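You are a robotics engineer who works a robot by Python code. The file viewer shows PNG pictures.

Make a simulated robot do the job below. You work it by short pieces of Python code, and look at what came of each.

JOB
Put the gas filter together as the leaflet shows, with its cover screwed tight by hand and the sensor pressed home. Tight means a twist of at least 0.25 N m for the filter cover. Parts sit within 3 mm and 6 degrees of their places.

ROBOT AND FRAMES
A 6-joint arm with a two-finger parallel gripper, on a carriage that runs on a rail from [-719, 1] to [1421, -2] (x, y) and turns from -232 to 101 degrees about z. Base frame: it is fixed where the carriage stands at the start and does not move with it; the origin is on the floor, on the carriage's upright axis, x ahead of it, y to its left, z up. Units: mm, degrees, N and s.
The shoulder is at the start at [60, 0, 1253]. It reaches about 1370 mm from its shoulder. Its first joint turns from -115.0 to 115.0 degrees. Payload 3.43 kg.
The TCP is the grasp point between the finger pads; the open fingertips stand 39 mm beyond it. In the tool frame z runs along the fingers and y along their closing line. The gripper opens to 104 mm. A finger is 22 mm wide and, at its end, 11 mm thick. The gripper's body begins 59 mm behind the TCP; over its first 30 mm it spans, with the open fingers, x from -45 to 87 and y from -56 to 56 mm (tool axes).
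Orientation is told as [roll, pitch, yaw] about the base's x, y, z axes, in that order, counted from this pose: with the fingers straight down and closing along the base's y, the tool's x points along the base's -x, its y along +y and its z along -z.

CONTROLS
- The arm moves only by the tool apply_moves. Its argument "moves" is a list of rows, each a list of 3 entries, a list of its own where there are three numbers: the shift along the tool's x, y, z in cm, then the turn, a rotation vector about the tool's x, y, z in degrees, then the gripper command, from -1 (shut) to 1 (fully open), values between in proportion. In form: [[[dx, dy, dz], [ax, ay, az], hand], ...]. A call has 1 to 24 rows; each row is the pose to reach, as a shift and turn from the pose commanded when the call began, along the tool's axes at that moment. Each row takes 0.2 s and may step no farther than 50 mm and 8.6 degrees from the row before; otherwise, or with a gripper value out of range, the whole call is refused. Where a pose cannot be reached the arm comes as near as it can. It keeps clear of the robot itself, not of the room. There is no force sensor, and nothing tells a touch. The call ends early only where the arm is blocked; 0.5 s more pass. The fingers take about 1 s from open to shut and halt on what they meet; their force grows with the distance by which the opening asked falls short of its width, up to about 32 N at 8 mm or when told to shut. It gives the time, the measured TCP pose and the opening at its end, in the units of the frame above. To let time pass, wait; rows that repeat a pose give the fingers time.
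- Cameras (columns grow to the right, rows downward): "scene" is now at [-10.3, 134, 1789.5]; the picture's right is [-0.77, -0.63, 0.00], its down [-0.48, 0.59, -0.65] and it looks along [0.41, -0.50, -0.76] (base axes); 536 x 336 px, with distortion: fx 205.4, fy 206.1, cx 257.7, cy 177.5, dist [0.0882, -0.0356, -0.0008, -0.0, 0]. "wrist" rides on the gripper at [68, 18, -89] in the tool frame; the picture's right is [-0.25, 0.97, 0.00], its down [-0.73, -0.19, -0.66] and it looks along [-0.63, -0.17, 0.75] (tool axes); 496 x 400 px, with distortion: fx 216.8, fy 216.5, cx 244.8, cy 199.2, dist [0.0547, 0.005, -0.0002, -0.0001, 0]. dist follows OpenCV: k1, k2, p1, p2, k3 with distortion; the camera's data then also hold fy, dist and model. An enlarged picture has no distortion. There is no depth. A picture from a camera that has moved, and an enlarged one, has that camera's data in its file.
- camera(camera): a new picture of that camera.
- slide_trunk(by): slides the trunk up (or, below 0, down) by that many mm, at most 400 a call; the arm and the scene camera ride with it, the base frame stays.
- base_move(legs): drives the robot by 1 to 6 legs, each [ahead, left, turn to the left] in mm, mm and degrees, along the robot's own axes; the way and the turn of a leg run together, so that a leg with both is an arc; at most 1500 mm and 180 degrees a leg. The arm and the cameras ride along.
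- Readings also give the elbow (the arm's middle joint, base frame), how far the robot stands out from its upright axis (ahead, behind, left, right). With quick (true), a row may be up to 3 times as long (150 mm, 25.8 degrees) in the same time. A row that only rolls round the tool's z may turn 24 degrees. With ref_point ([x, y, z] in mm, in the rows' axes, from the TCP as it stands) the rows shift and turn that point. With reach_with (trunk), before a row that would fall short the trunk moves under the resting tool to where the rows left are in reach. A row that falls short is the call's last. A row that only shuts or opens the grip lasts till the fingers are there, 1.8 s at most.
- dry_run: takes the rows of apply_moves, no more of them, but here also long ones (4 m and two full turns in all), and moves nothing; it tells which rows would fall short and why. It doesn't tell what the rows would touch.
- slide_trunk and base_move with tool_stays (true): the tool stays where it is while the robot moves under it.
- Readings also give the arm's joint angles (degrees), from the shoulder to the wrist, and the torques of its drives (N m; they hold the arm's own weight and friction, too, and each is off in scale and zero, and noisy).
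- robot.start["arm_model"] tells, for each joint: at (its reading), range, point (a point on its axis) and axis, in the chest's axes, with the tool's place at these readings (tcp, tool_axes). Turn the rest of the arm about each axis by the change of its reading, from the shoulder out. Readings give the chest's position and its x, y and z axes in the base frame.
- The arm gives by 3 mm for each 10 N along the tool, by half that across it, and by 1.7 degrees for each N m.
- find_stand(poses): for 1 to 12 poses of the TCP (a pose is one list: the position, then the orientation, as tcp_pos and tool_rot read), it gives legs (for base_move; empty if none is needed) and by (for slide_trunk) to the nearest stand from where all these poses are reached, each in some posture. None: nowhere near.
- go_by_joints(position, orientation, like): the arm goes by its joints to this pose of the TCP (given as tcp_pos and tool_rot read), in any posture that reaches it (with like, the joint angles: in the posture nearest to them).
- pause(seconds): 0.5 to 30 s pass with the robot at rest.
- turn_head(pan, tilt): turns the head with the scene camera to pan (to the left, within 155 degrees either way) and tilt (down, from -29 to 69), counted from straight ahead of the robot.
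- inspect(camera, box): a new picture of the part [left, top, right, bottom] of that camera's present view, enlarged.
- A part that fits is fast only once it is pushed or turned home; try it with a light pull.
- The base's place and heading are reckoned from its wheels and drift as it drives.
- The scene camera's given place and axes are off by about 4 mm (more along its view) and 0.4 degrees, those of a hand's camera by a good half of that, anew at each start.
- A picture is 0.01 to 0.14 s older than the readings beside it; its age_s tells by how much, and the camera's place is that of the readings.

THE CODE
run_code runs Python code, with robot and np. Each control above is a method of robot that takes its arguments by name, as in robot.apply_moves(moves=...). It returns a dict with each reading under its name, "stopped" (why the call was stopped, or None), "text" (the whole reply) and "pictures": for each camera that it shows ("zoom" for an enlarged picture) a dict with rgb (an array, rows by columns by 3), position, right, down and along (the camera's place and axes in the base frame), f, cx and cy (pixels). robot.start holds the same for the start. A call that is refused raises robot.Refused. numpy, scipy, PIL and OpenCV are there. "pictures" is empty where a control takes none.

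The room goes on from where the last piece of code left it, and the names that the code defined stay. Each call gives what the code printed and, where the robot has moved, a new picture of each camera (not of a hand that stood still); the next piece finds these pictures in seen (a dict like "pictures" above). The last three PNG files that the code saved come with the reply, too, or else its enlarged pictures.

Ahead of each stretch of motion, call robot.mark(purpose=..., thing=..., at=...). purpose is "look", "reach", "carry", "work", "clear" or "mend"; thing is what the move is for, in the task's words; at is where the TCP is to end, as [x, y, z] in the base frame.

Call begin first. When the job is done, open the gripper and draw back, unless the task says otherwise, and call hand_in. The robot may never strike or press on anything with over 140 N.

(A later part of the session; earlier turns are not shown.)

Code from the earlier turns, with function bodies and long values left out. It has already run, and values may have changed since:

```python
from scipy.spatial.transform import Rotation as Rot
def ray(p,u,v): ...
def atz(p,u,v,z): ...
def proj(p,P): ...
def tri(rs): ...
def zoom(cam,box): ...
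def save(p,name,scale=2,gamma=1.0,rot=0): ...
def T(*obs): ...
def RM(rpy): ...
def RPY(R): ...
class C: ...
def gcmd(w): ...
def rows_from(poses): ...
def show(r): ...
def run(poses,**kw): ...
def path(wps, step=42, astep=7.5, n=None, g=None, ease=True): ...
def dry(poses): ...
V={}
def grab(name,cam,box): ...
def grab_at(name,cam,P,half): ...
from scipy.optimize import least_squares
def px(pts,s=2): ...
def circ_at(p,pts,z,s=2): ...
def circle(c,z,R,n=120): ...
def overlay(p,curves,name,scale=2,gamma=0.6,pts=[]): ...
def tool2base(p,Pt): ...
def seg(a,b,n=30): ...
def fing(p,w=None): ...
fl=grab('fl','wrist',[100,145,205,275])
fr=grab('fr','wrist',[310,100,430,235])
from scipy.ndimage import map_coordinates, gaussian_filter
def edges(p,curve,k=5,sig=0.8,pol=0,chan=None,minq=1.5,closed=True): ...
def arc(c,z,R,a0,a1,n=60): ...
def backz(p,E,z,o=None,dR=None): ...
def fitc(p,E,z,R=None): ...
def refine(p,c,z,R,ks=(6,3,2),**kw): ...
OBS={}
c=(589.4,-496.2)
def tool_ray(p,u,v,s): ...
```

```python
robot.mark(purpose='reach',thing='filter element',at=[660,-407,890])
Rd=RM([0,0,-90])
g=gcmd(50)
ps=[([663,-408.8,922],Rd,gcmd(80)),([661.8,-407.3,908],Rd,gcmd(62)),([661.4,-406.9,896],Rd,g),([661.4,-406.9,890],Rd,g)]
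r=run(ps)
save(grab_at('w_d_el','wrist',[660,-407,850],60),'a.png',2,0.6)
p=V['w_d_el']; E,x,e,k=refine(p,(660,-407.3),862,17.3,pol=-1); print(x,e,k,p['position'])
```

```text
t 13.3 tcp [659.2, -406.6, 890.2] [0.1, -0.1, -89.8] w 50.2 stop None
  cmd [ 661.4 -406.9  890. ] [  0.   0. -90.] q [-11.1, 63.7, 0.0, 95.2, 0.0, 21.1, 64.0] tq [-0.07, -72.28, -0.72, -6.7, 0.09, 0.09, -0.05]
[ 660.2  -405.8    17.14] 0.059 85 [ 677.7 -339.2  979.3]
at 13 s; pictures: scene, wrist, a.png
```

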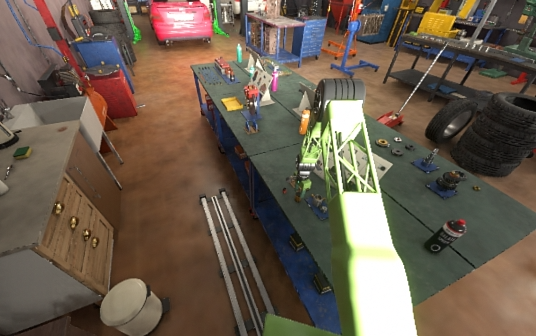

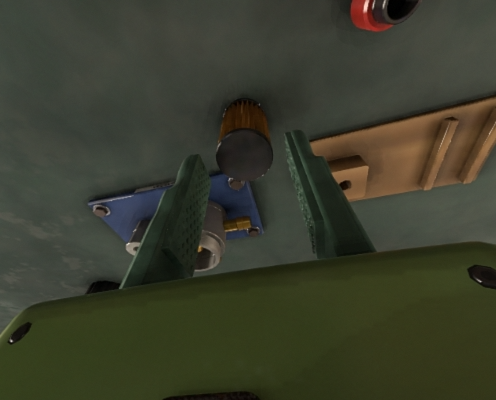

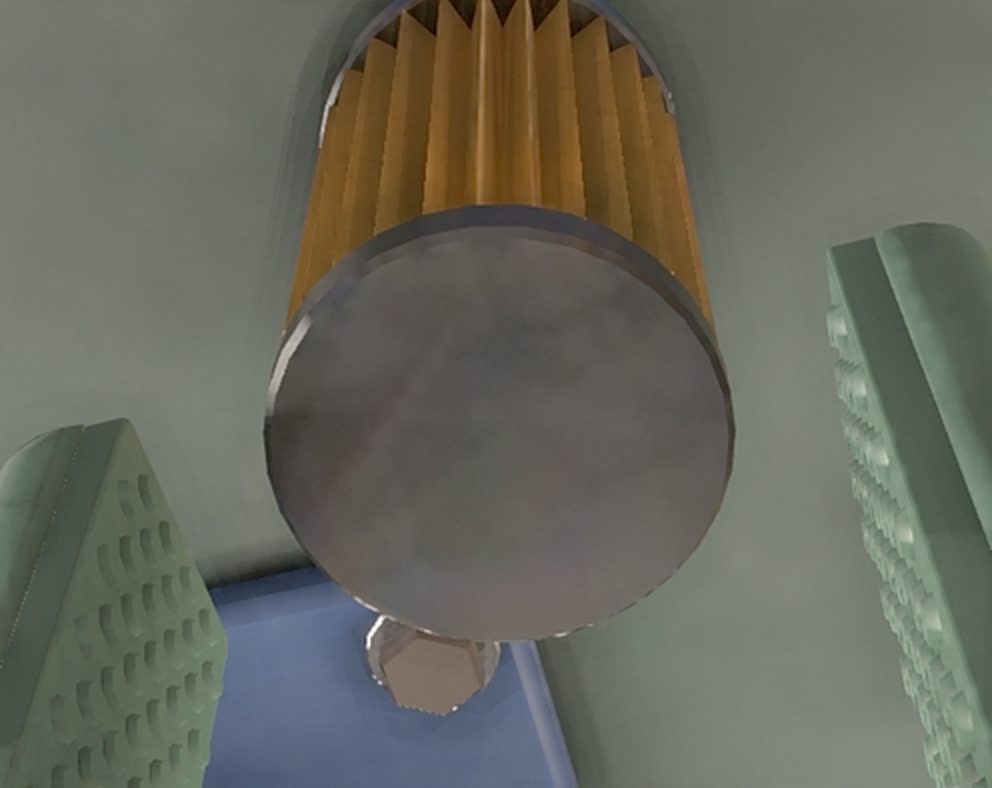

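```python
def camR(p): return np.c_[p['right'],p['down'],p['along']]
ms=[RM(V[n]['rot']).T@camR(V[n]) for n in ('w_a','w_b_bowl','w_c_bowl','w_d_el')]
print([np.round(Rot.from_matrix(m@ms[0].T).as_rotvec(degrees=True),2) for m in ms])
print([(RM(V[n]['rot']).T@(V[n]['position']-V[n]['tcp'])).round(1) for n in ('w_a','w_b_bowl','w_c_bowl','w_d_el')])
MR=Rot.from_matrix(ms).mean().as_matrix(); MT=np.array([66.0,18.2,-90.1])
def inhand(p):
    # the same picture, placed in a frame that rides with the tool: x = tool y, y = tool x, z = -tool z
    A=np.array([[0,1,0],[1,0,0],[0,0,-1.]]); q=dict(p); M=A@MR
    q['position']=A@MT; q['right'],q['down'],q['along']=M.T; return q
robot.mark(purpose='reach',thing='filter element',at=[660,-407,890])
r=run([(C.p,Rd,-1)])
p=grab_at('w_e_el','wrist',[660,-407,850],60); h=inhand(p)
E,x,e,k=refine(h,(0,0),-28,17.2,pol=-1); print(x,e,k)
overlay(h,[circle(x[:2],-28,x[2]),circle(x[:2],-28-57,17.6)],'a.png')
```

```text
[array([ 0., -0.,  0.]), array([-0.08,  0.03,  0.2 ]), array([-0.  , -0.04,  0.16]), array([-0.11,  0.  ,  0.15])]
[array([ 66.4,  15.9, -89.3]), array([ 66.6,  19.6, -88.6]), array([ 66. ,  18.2, -90.1]), array([ 67.2,  18.9, -89.2])]
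t 14.1 tcp [659.2, -406.6, 890.5] [0.1, -0.1, -89.8] w 0.2 stop None
  cmd [ 661.4 -406.9  890. ] [  0.   0. -90.] q [-11.1, 63.6, 0.0, 95.3, 0.0, 21.1, 64.0] tq [0.07, -70.83, -0.75, -7.0, 0.08, 0.1, -0.1]
[ 0.13 -0.2  17.66] 0.026 54
at 14 s; pictures: scene, wrist, a.png
```

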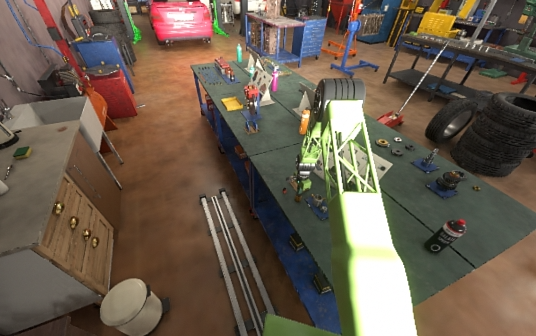

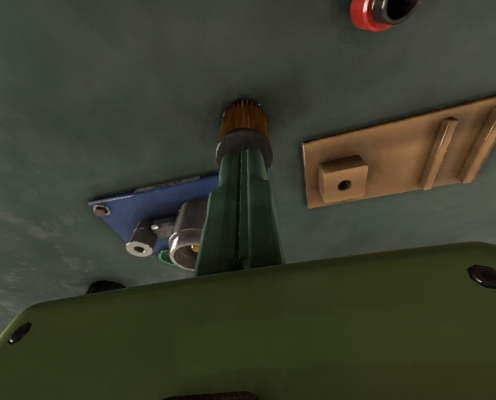

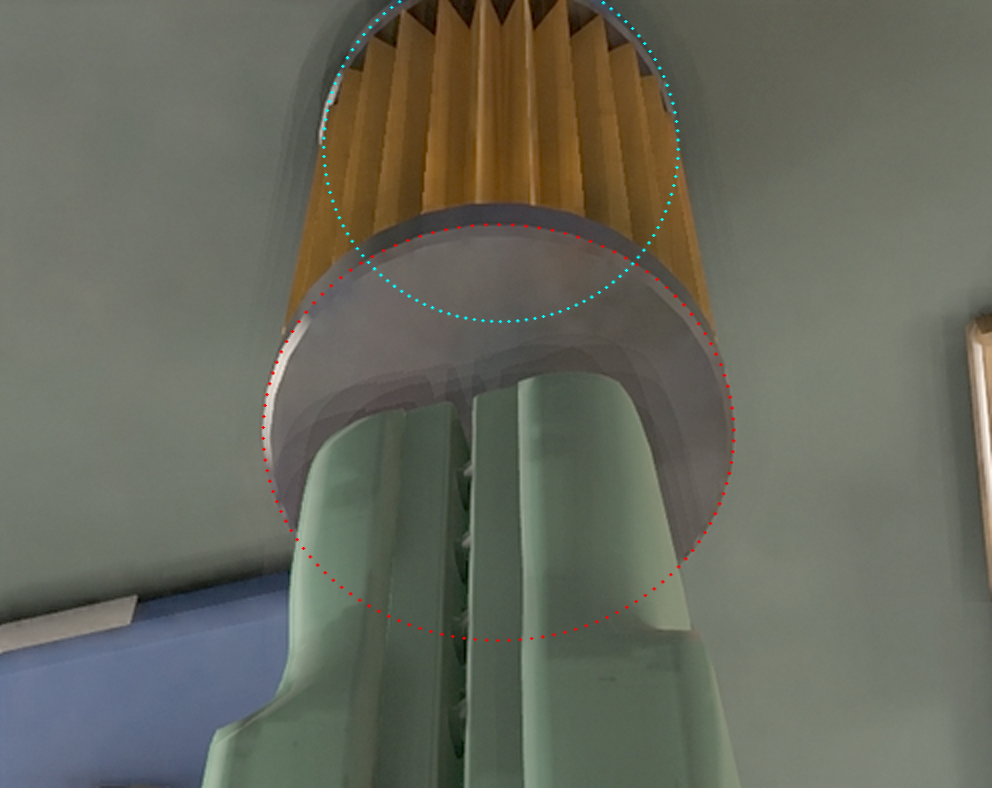

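```python
def hray(p,u,v,s=2):
    h=inhand(p); o,d=ray(h,*px([(u,v)],s)[0]); A=np.array([[0,1,0],[1,0,0],[0,0,-1.]]); return A.T@o,A.T@d
for p,w,pts in ((V['w_d_el'],50.2,[(-1,128,419,10.6),(-1,226,638,-10.6),(1,828,249,10.6)]),(V['w_e_el'],0.2,[(-1,452,402,10.6),(1,475,397,10.6)])):
    for sg,u,v,x in pts:
        o,d=hray(p,u,v); print(w,sg,'by x',(o+d*(x-o[0])/d[0]).round(1),'by y',(o+d*(sg*w/2-o[1])/d[1]).round(1))
for p,sg,pts in ((fl,-1,[(688,79,10.6),(804,268,-10.6)]),(fr,1,[(340,101,10.6),(338,335,-10.6)])):
    for u,v,x in pts:
        o,d=hray(p,u,v,2.5); print(104,sg,(o+d*(x-o[0])/d[0]).round(1))
save(grab('tmp','wrist',[170,110,320,280]),'a.png',2.5,0.5)
save(grab_at('s_e','scene',[660,-407,880],30),'b.png',3,0.6)
```

```text
50.2 -1 by x [ 10.6 -24.8  25.3] by y [ 10.2 -25.1  26. ]
50.2 -1 by x [-10.6 -25.4  26.7] by y [-10.1 -25.1  25.9]
50.2 1 by x [10.6 26.2 25.3] by y [18.1 25.1  9.7]
0.2 -1 by x [10.6 -0.1 16.4] by y [10.7 -0.1 16.2]
0.2 1 by x [10.6  1.5 16.3] by y [ 6.1  0.1 25. ]
104 -1 [ 10.6 -51.8  35.5]
104 -1 [-10.6 -51.5  36.1]
104 1 [10.6 52.3 34.8]
104 1 [-10.6  52.3  36.3]
at 14 s; pictures: a.png, b.png
```

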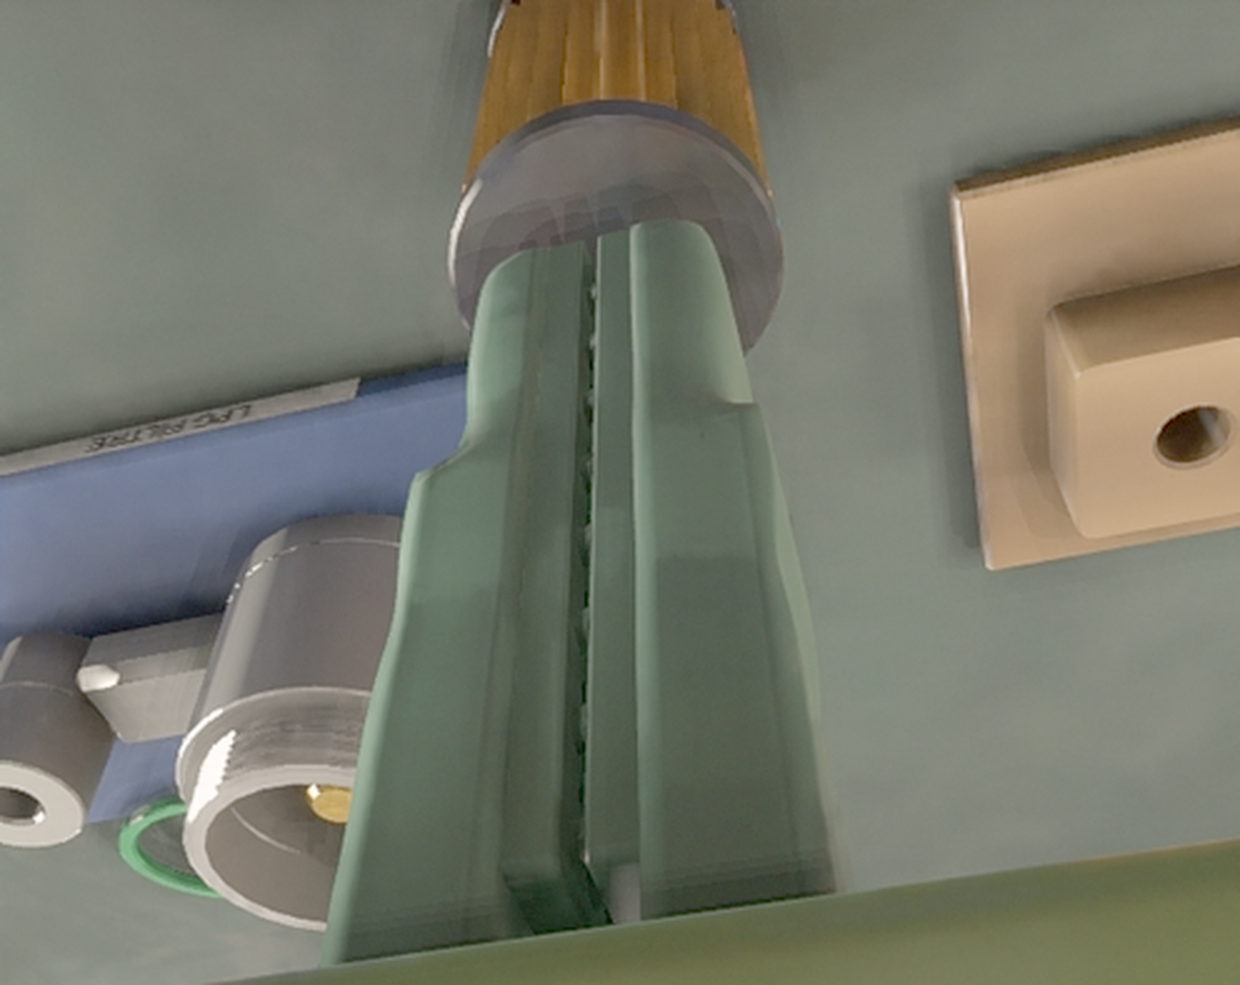

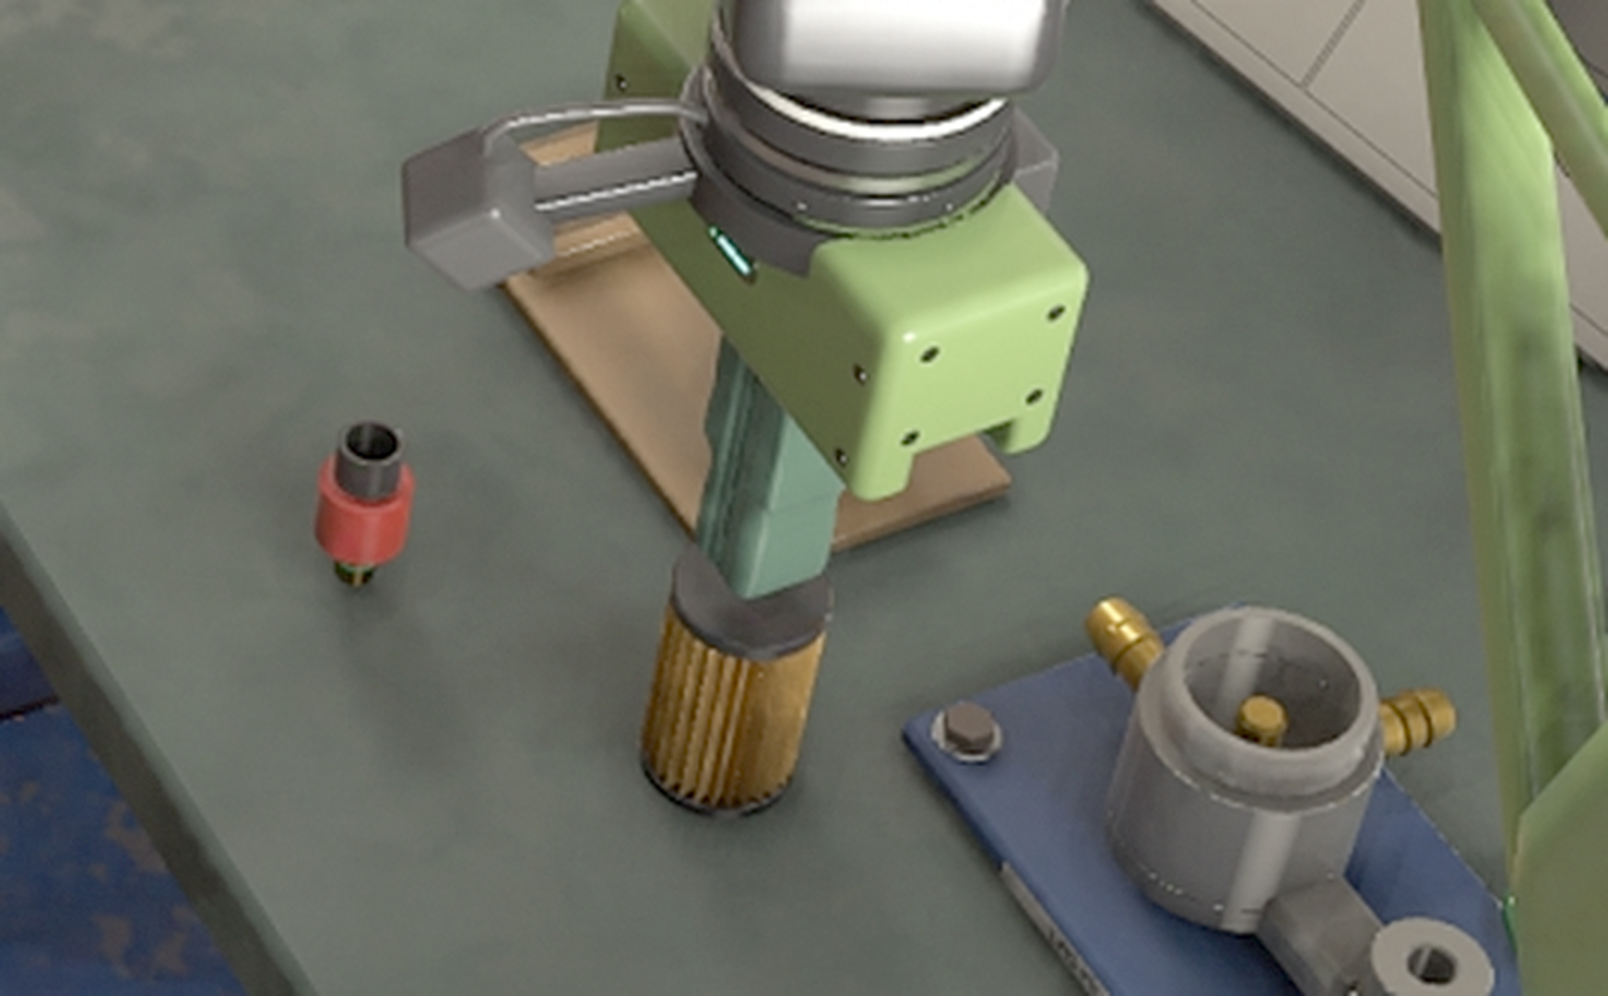

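```python
def tip(w): return 17+0.185*w
robot.mark(purpose='mend',thing='filter element',at=[660,-407,877])
g=gcmd(47)
r=run([(C.p,Rd,g),([661.5,-406.9,883],Rd,g),([661.5,-406.9,876.5],Rd,g),([661.5,-406.9,876.5],Rd,-1)])
p=grab_at('w_f_el','wrist',[660,-407,845],70); h=inhand(p)
E,x,e,k=refine(h,(0,0),-14.5,17.2,pol=-1); print(x,e,k)
overlay(h,[circle(x[:2],-14.5,x[2]),circle(x[:2],-14.5-57,17.6)],'a.png')
```

```text
t 16.4 tcp [660.3, -407.5, 875.8] [0.0, -0.1, -89.8] w 36.1 stop None
  cmd [ 661.5 -406.9  876.5] [  0.   0. -90.] q [-11.1, 64.7, 0.0, 94.8, 0.0, 20.6, 64.0] tq [-0.06, -71.76, -0.64, -6.64, 0.02, 0.09, -0.1]
[-0.12 -0.66 17.67] 0.139 82
at 16 s; pictures: scene, wrist, a.png
```

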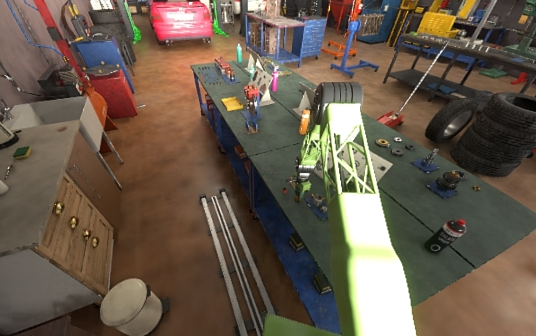

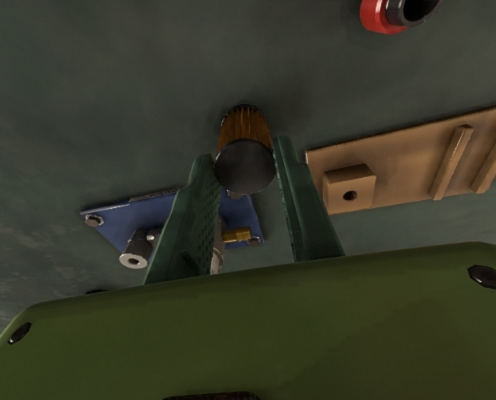

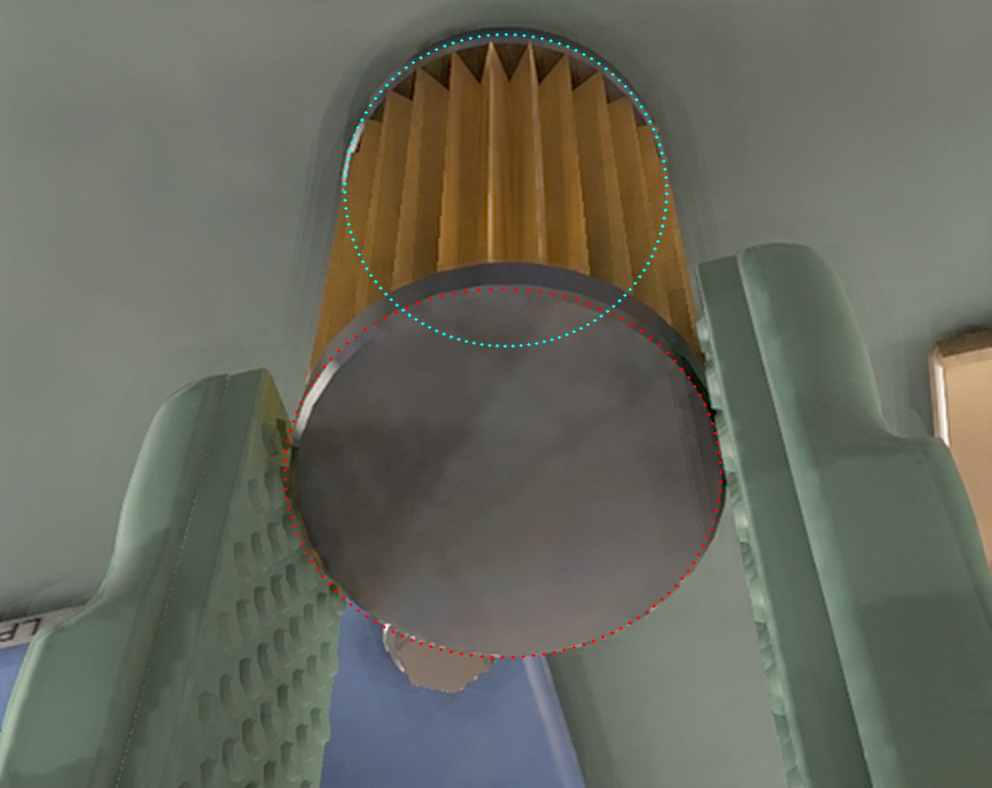

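```python
robot.mark(purpose='carry',thing='filter element',at=[589,-497,944])
r=run(path([([661,-408,915],[0,0,-90]),([640,-435,953],[0,0,-90]),([598,-488,955],[0,0,-90]),([590.8,-496.7,944],[0,0,-90])],step=26))
p=grab_at('w_g','wrist',[589,-496,880],62); h=inhand(p)
E,xe,e,k=refine(h,(0,-0.5),-14.5,17.6,ks=(3,2),pol=-1); print(xe,e,k)
zr=862.5-944
overlay(h,[circle(xe[:2],-14.5,xe[2]),circle(xe[:2],-14.5-57,17.6),circle((0,0),zr,19.3),circle((0,0),zr,22.3),circle((0,0),zr-12.5,26.5)],'a.png',2.5)
save(grab_at('s_g','scene',[589,-496,880],30),'b.png',3,0.6)
```

```text
t 18.6 tcp [589.3, -498.0, 944.1] [0.0, -0.1, -89.8] w 36.1 stop None
  cmd [ 590.8 -496.7  944. ] [  0.   0. -90.] q [-3.3, 59.1, 0.0, 98.9, -0.1, 22.2, 56.3] tq [0.09, -67.85, -0.85, -7.3, 0.05, 0.07, -0.07]
[-0.05 -0.6  17.62] 0.142 56
at 19 s; pictures: scene, wrist, a.png, b.png
```

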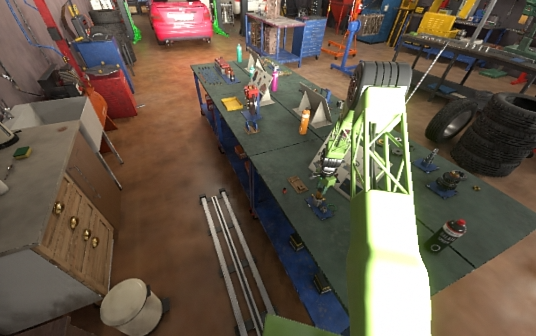

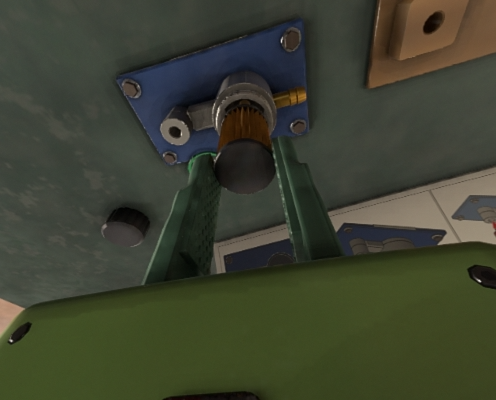

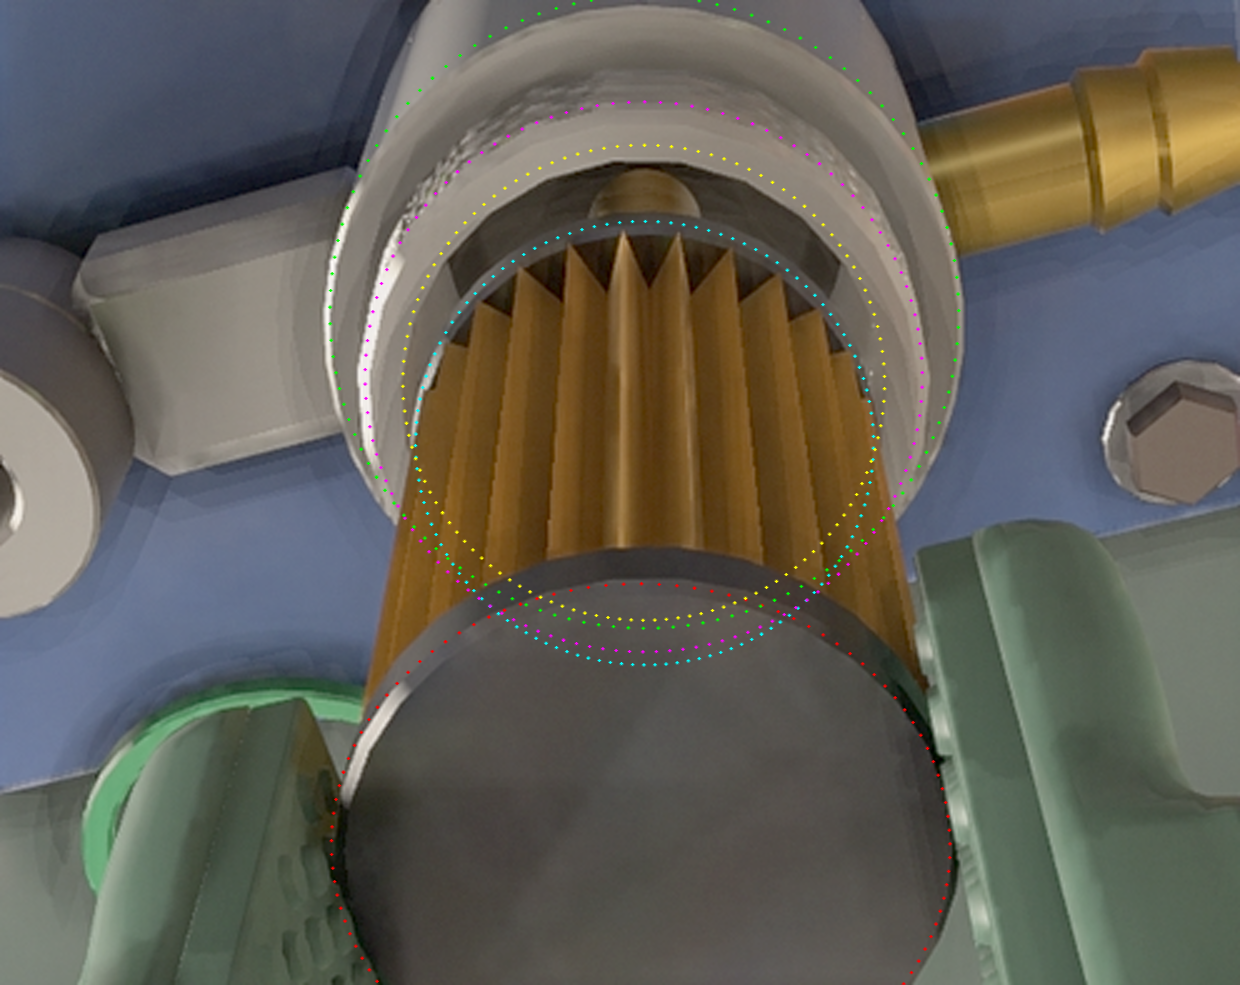

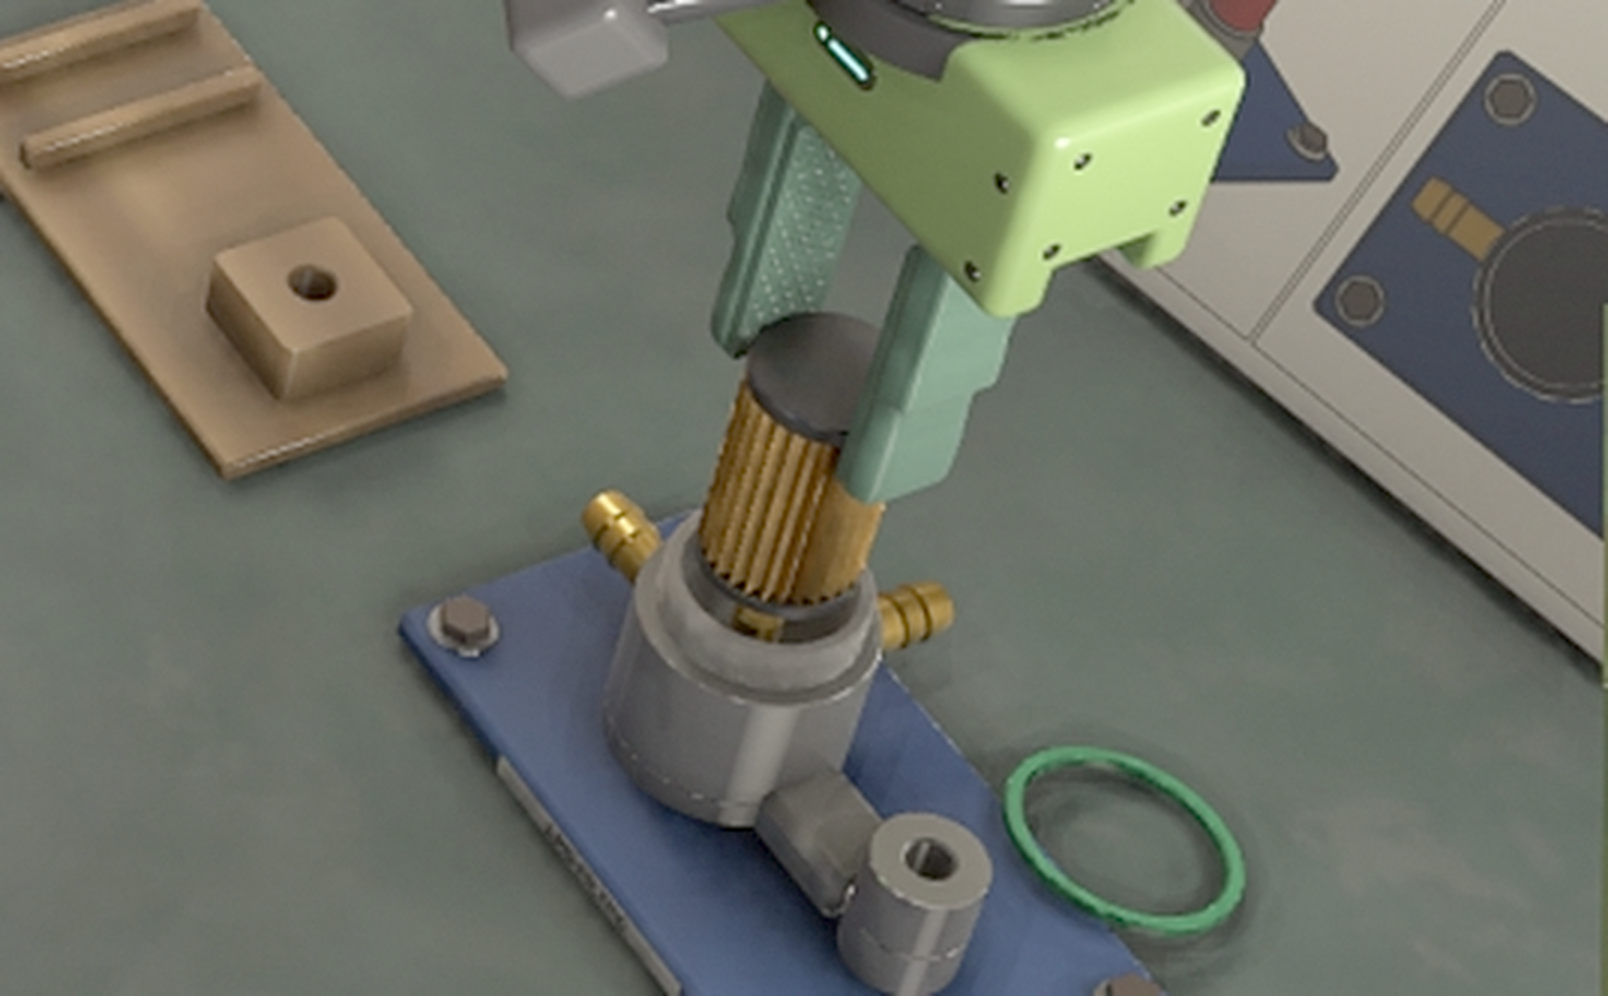

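```python
pg=grab('w_g_bowl','wrist',[203,65,286,132]); hg=inhand(pg)
grab('w_g_sock','wrist',[140,100,223,167]); grab('w_g_cov','wrist',[85,192,168,259]);grab('w_g_plate','wrist',[110,10,320,180])
c=(0,-1.2);R=19.3
for k in (4,2,2):
    E=edges(hg,arc(c,zr,R,-10,190,100),k=k,pol=1); x,e,n=fitc(hg,E,zr); c,R=x[:2],x[2]
print(x,e,n); OBS[('w_g_bowl','bowl_in')]=E
for z in (zr-2,zr,zr+2): print(z,fitc(hg,E,z))
overlay(hg,[circle(c,zr,R),circle(c,zr-12.5,26.5),circle(c,zr-46,5.3),circle(c,zr-46,19.3)],'a.png',2.5)
save(V['w_g_sock'],'b.png',2,0.6); save(V['w_g_cov'],'c.png',2,0.5)
```

```text
[-0.3  -1.3  19.48] 0.033 90
-83.5 (array([-0.52, -2.09, 19.71]), np.float64(0.033), 90)
-81.5 (array([-0.3 , -1.3 , 19.48]), np.float64(0.033), 90)
-79.5 (array([-0.09, -0.52, 19.26]), np.float64(0.033), 90)
at 19 s; pictures: a.png, b.png, c.png
```

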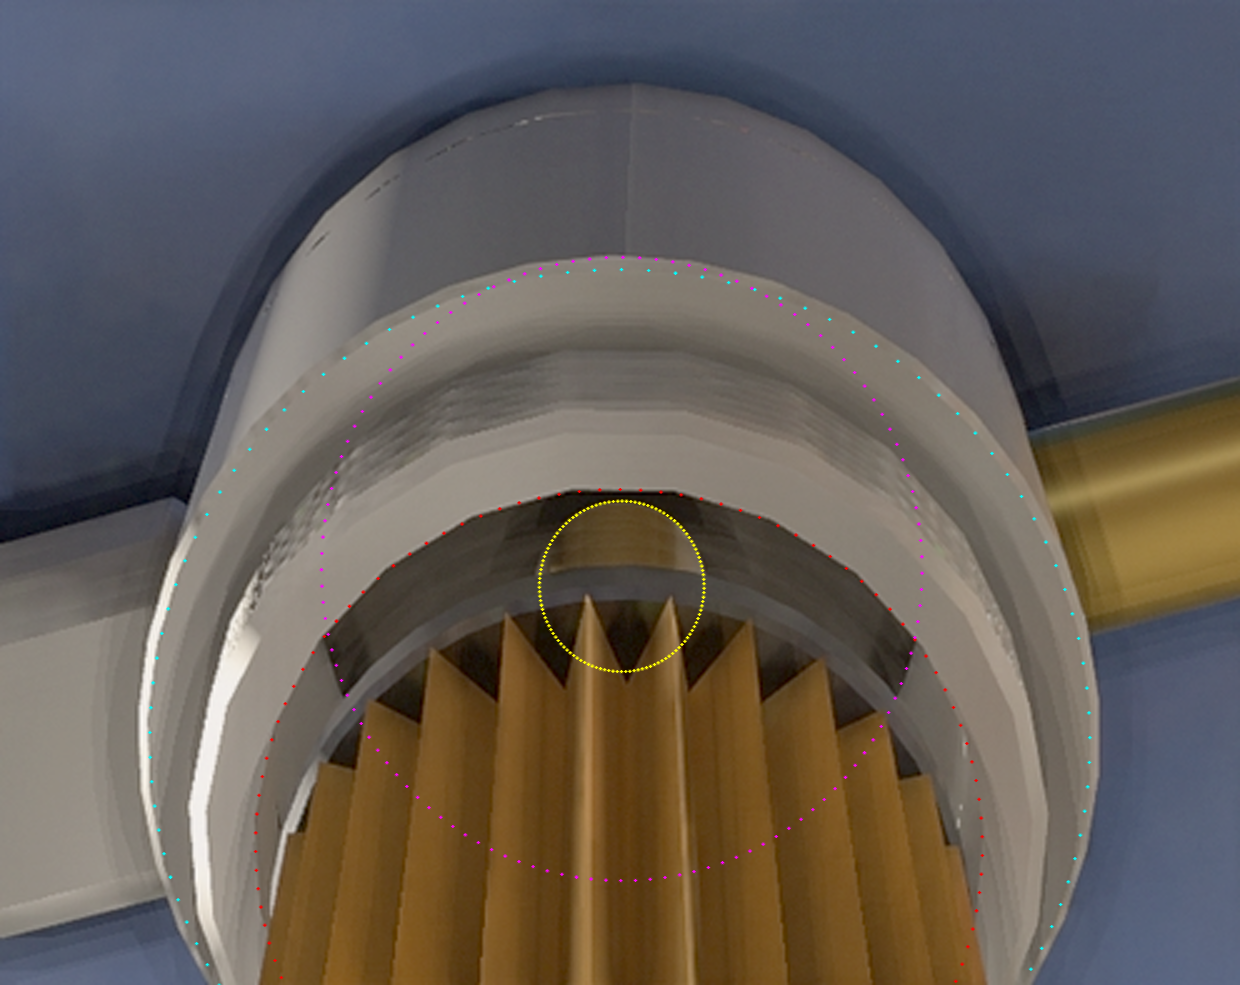

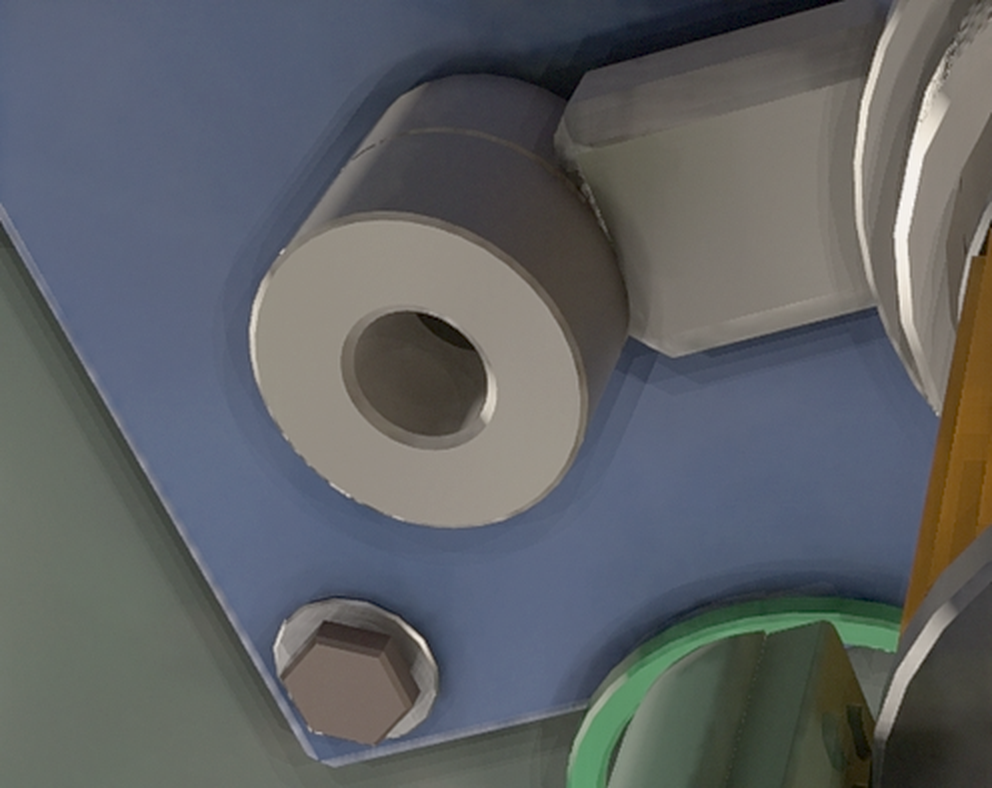

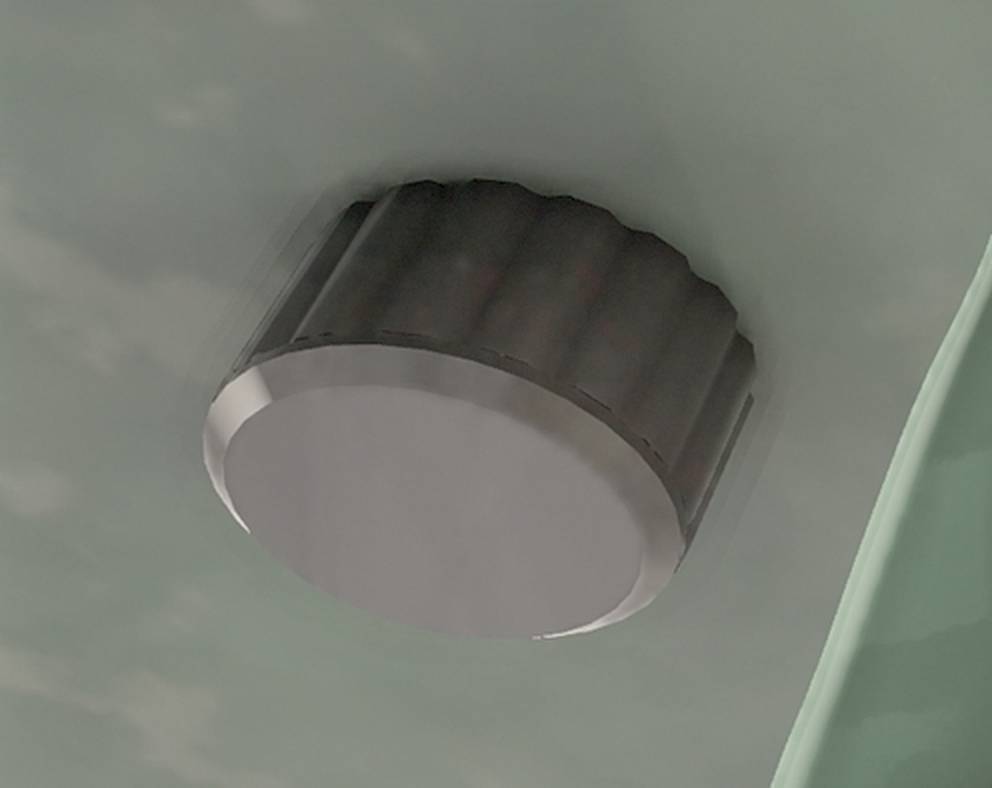

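```python
robot.mark(purpose='carry',thing='filter element',at=[589,-497,890])
r=run([([590.7,-497.0,z],Rd,-1) for z in (940,934,928,923,918,912)])
def chk_el(nm):
    p=grab_at(nm,'wrist',[589,-496,865],62); h=inhand(p)
    E,xe,e,k=refine(h,(0,-0.5),-14.5,17.6,ks=(4,2),pol=-1); print('el',xe,e,k)
    zr=863.5-C.p[2]
    c=(0,-0.6);R=19.3
    for k in (4,2,2):
        E=edges(h,arc(c,zr,R,10,170,100),k=k,pol=1); x,e,n=fitc(h,E,zr); c,R=x[:2],x[2]
    print('bowl',x,e,n)
    overlay(h,[circle(xe[:2],-14.5,xe[2]),circle((0,-0.6),zr,19.3),circle((0,-0.6),zr-12.5,26.8)],'a.png',2)
chk_el('w_h')
```

```text
t 20.1 tcp [589.6, -497.9, 911.5] [-0.1, 0.0, -89.8] w 36.1 stop None
  cmd [ 590.7 -497.   912. ] [  0.   0. -90.] q [-3.3, 61.4, 0.0, 98.2, -0.1, 20.5, 56.3] tq [-0.12, -72.33, -1.05, -7.4, 0.12, 0.05, -0.12]
el [ 0.16 -0.4  17.5 ] 0.138 68
bowl [-0.46 -0.72 19.34] 0.039 97
at 20 s; pictures: scene, wrist, a.png
```

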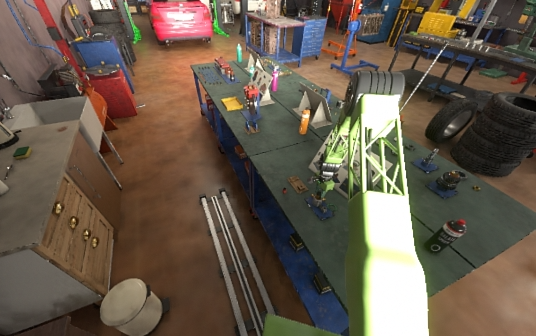

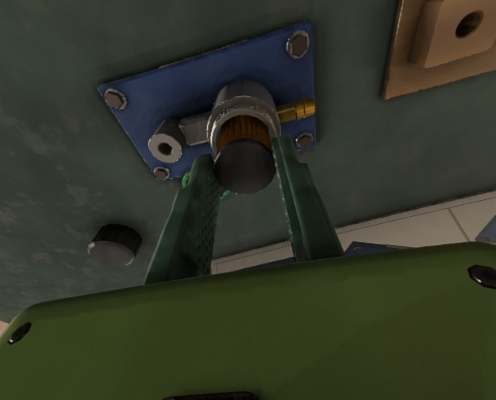

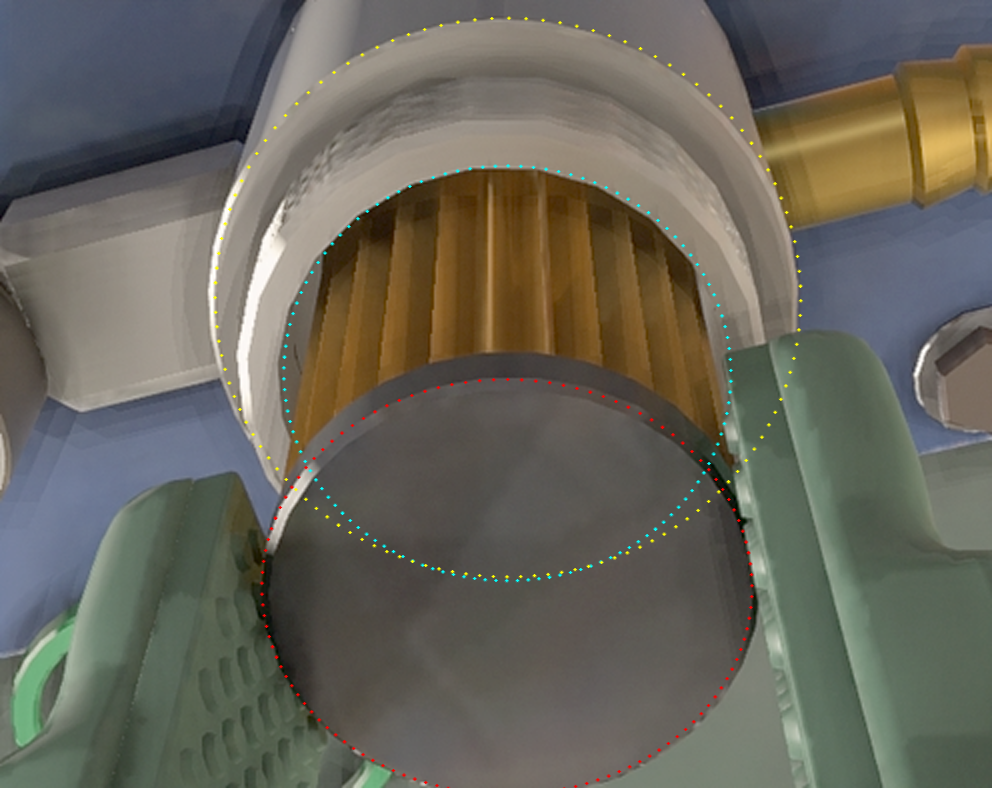

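```python
r=run([([590.5,-497.1,z],Rd,-1) for z in (906,899,894,891,889.3)])
chk_el('w_i')
grab('w_i_sock','wrist',[108,135,208,215]); grab('w_i_cov','wrist',[55,228,155,308]);grab('w_i_plate','wrist',[60,30,340,255])
save(grab_at('s_i','scene',[589,-496,850],30),'b.png',3,0.6)
```

```text
t 21.4 tcp [589.8, -496.7, 892.6] [0.1, -0.1, -89.8] w 36.1 stop None
  cmd [ 590.5 -497.1  889.3] [  0.   0. -90.] q [-3.3, 63.0, 0.0, 97.7, -0.1, 19.3, 56.3] tq [0.11, -63.83, -0.78, -5.79, -0.02, -0.27, -0.07]
el [-0.07 -0.65 17.64] 0.135 66
bowl [ 0.12  0.14 19.37] 0.025 90
at 21 s; pictures: scene, wrist, a.png, b.png
```

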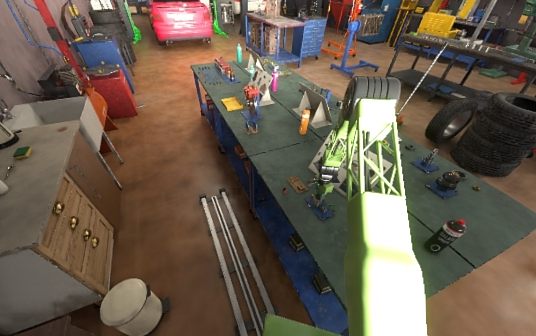

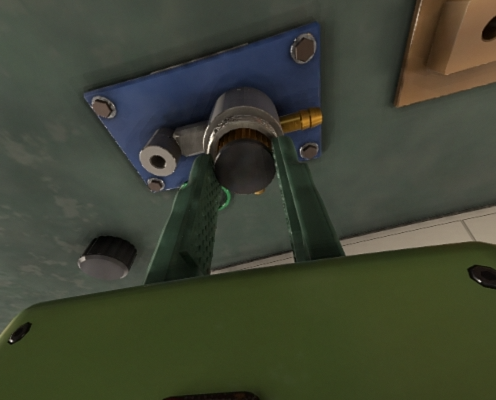

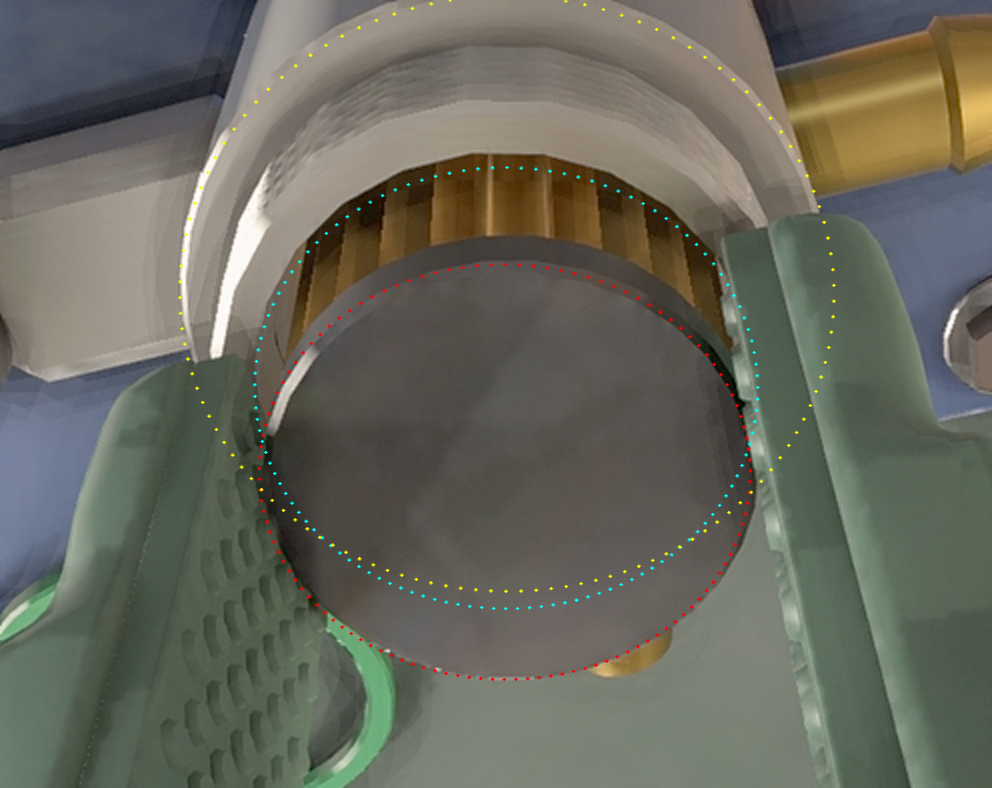

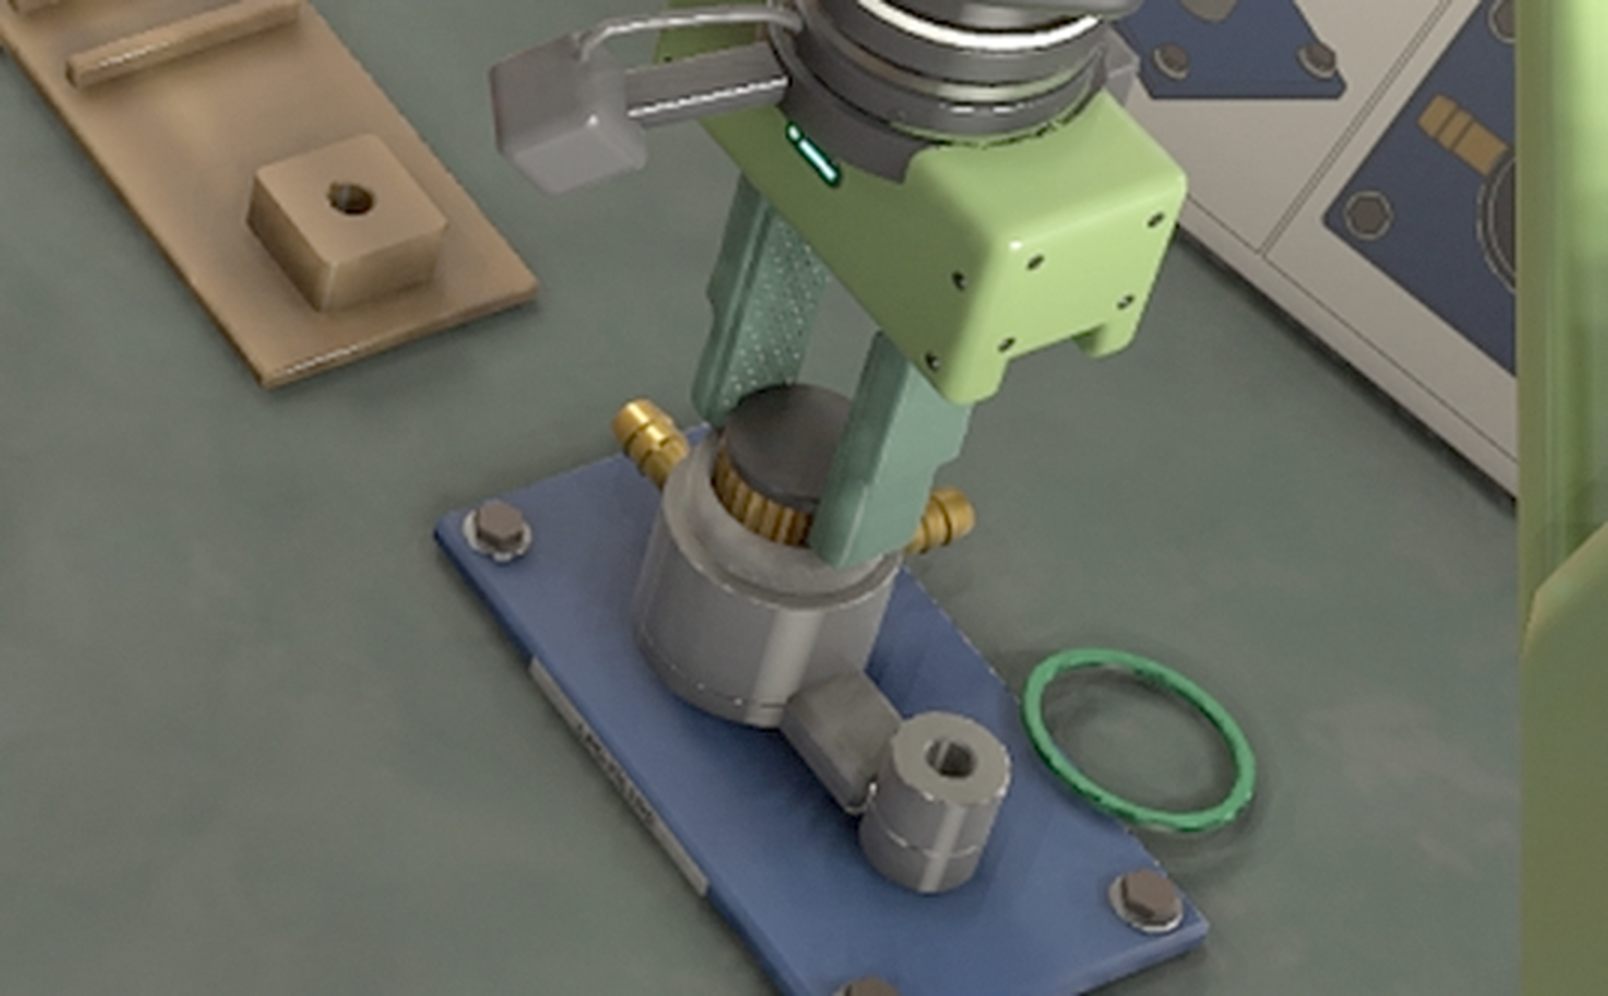

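```python
def fused(p,cmd,wcmd=1.0):
    # picture with the fixed mount and a pose averaged from the reading, the picture's own data and the command
    R=RM(p['rot']); Rc=camR(p)@MR.T
    Rm=Rot.from_matrix([R,Rc]).mean().as_matrix()
    t1=p['tcp']; t2=p['position']-Rm@np.array([66.7,18.4,-89.3])
    t=(t1+t2+(wcmd*(np.array(cmd)+OFF) if cmd is not None else 0))/(2+(wcmd if cmd is not None else 0))
    q=dict(p); M=Rm@MR; q['position']=t+Rm@MT; q['right'],q['down'],q['along']=M.T; q['t']=t; q['R']=Rm; return q
OFF=np.array([-1.5,-0.5,0.0])
CMD={'b':(600,-395,985),'c':(664,-410,930),'d':(661.4,-406.9,890),'e':(661.4,-406.9,890),'f':(661.5,-406.9,876.5),'g':(590.8,-496.7,944),'h':(590.7,-497,912),'i':None,'a':None}
F={n:fused(p,CMD[n[2]]) for n,p in V.items() if n.startswith('w_')}
for n in ('w_b_sock','w_c_bowl','w_d_el','w_f_el','w_g','w_h','w_i'): print(n,F[n]['t'].round(1),RPY(F[n]['R']).round(2))
def circ3(x,R,h=0,a0=0,a1=360,n=120):
    # x: centre, then tilt about base x and y in degrees
    M=Rot.from_rotvec([x[3],x[4],0],degrees=True).as_matrix(); a=np.radians(np.linspace(a0,a1,n))
    return np.array(x[:3])+np.c_[R*np.cos(a),R*np.sin(a),np.full(n,h)]@M.T
xr=[531,-558,810,7,0]
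for n,f in (('w_b_sock','a.png'),('w_c_bowl','b.png'),('w_g_sock','c.png')):
    overlay(F[n],[circ3(xr,27),circ3(xr,23.5)],f)
```

```text
w_b_sock [ 598.7 -394.9  985.1] [ 2.000e-02 -9.000e-02 -8.994e+01]
w_c_bowl [ 662.3 -410.7  930.1] [ 8.000e-02 -1.200e-01 -8.981e+01]
w_d_el [ 659.6 -406.7  890.1] [  0.13  -0.1  -89.81]
w_f_el [ 660.3 -407.2  876.2] [ 1.000e-02 -1.000e-01 -8.984e+01]
w_g [ 589.4 -497.4  944.3] [ 1.000e-02 -7.000e-02 -8.982e+01]
w_h [ 589.4 -497.6  911.8] [-6.000e-02 -1.000e-02 -8.983e+01]
w_i [ 589.5 -496.9  892.2] [ 8.000e-02 -1.200e-01 -8.984e+01]
at 21 s; pictures: a.png, b.png, c.png
```

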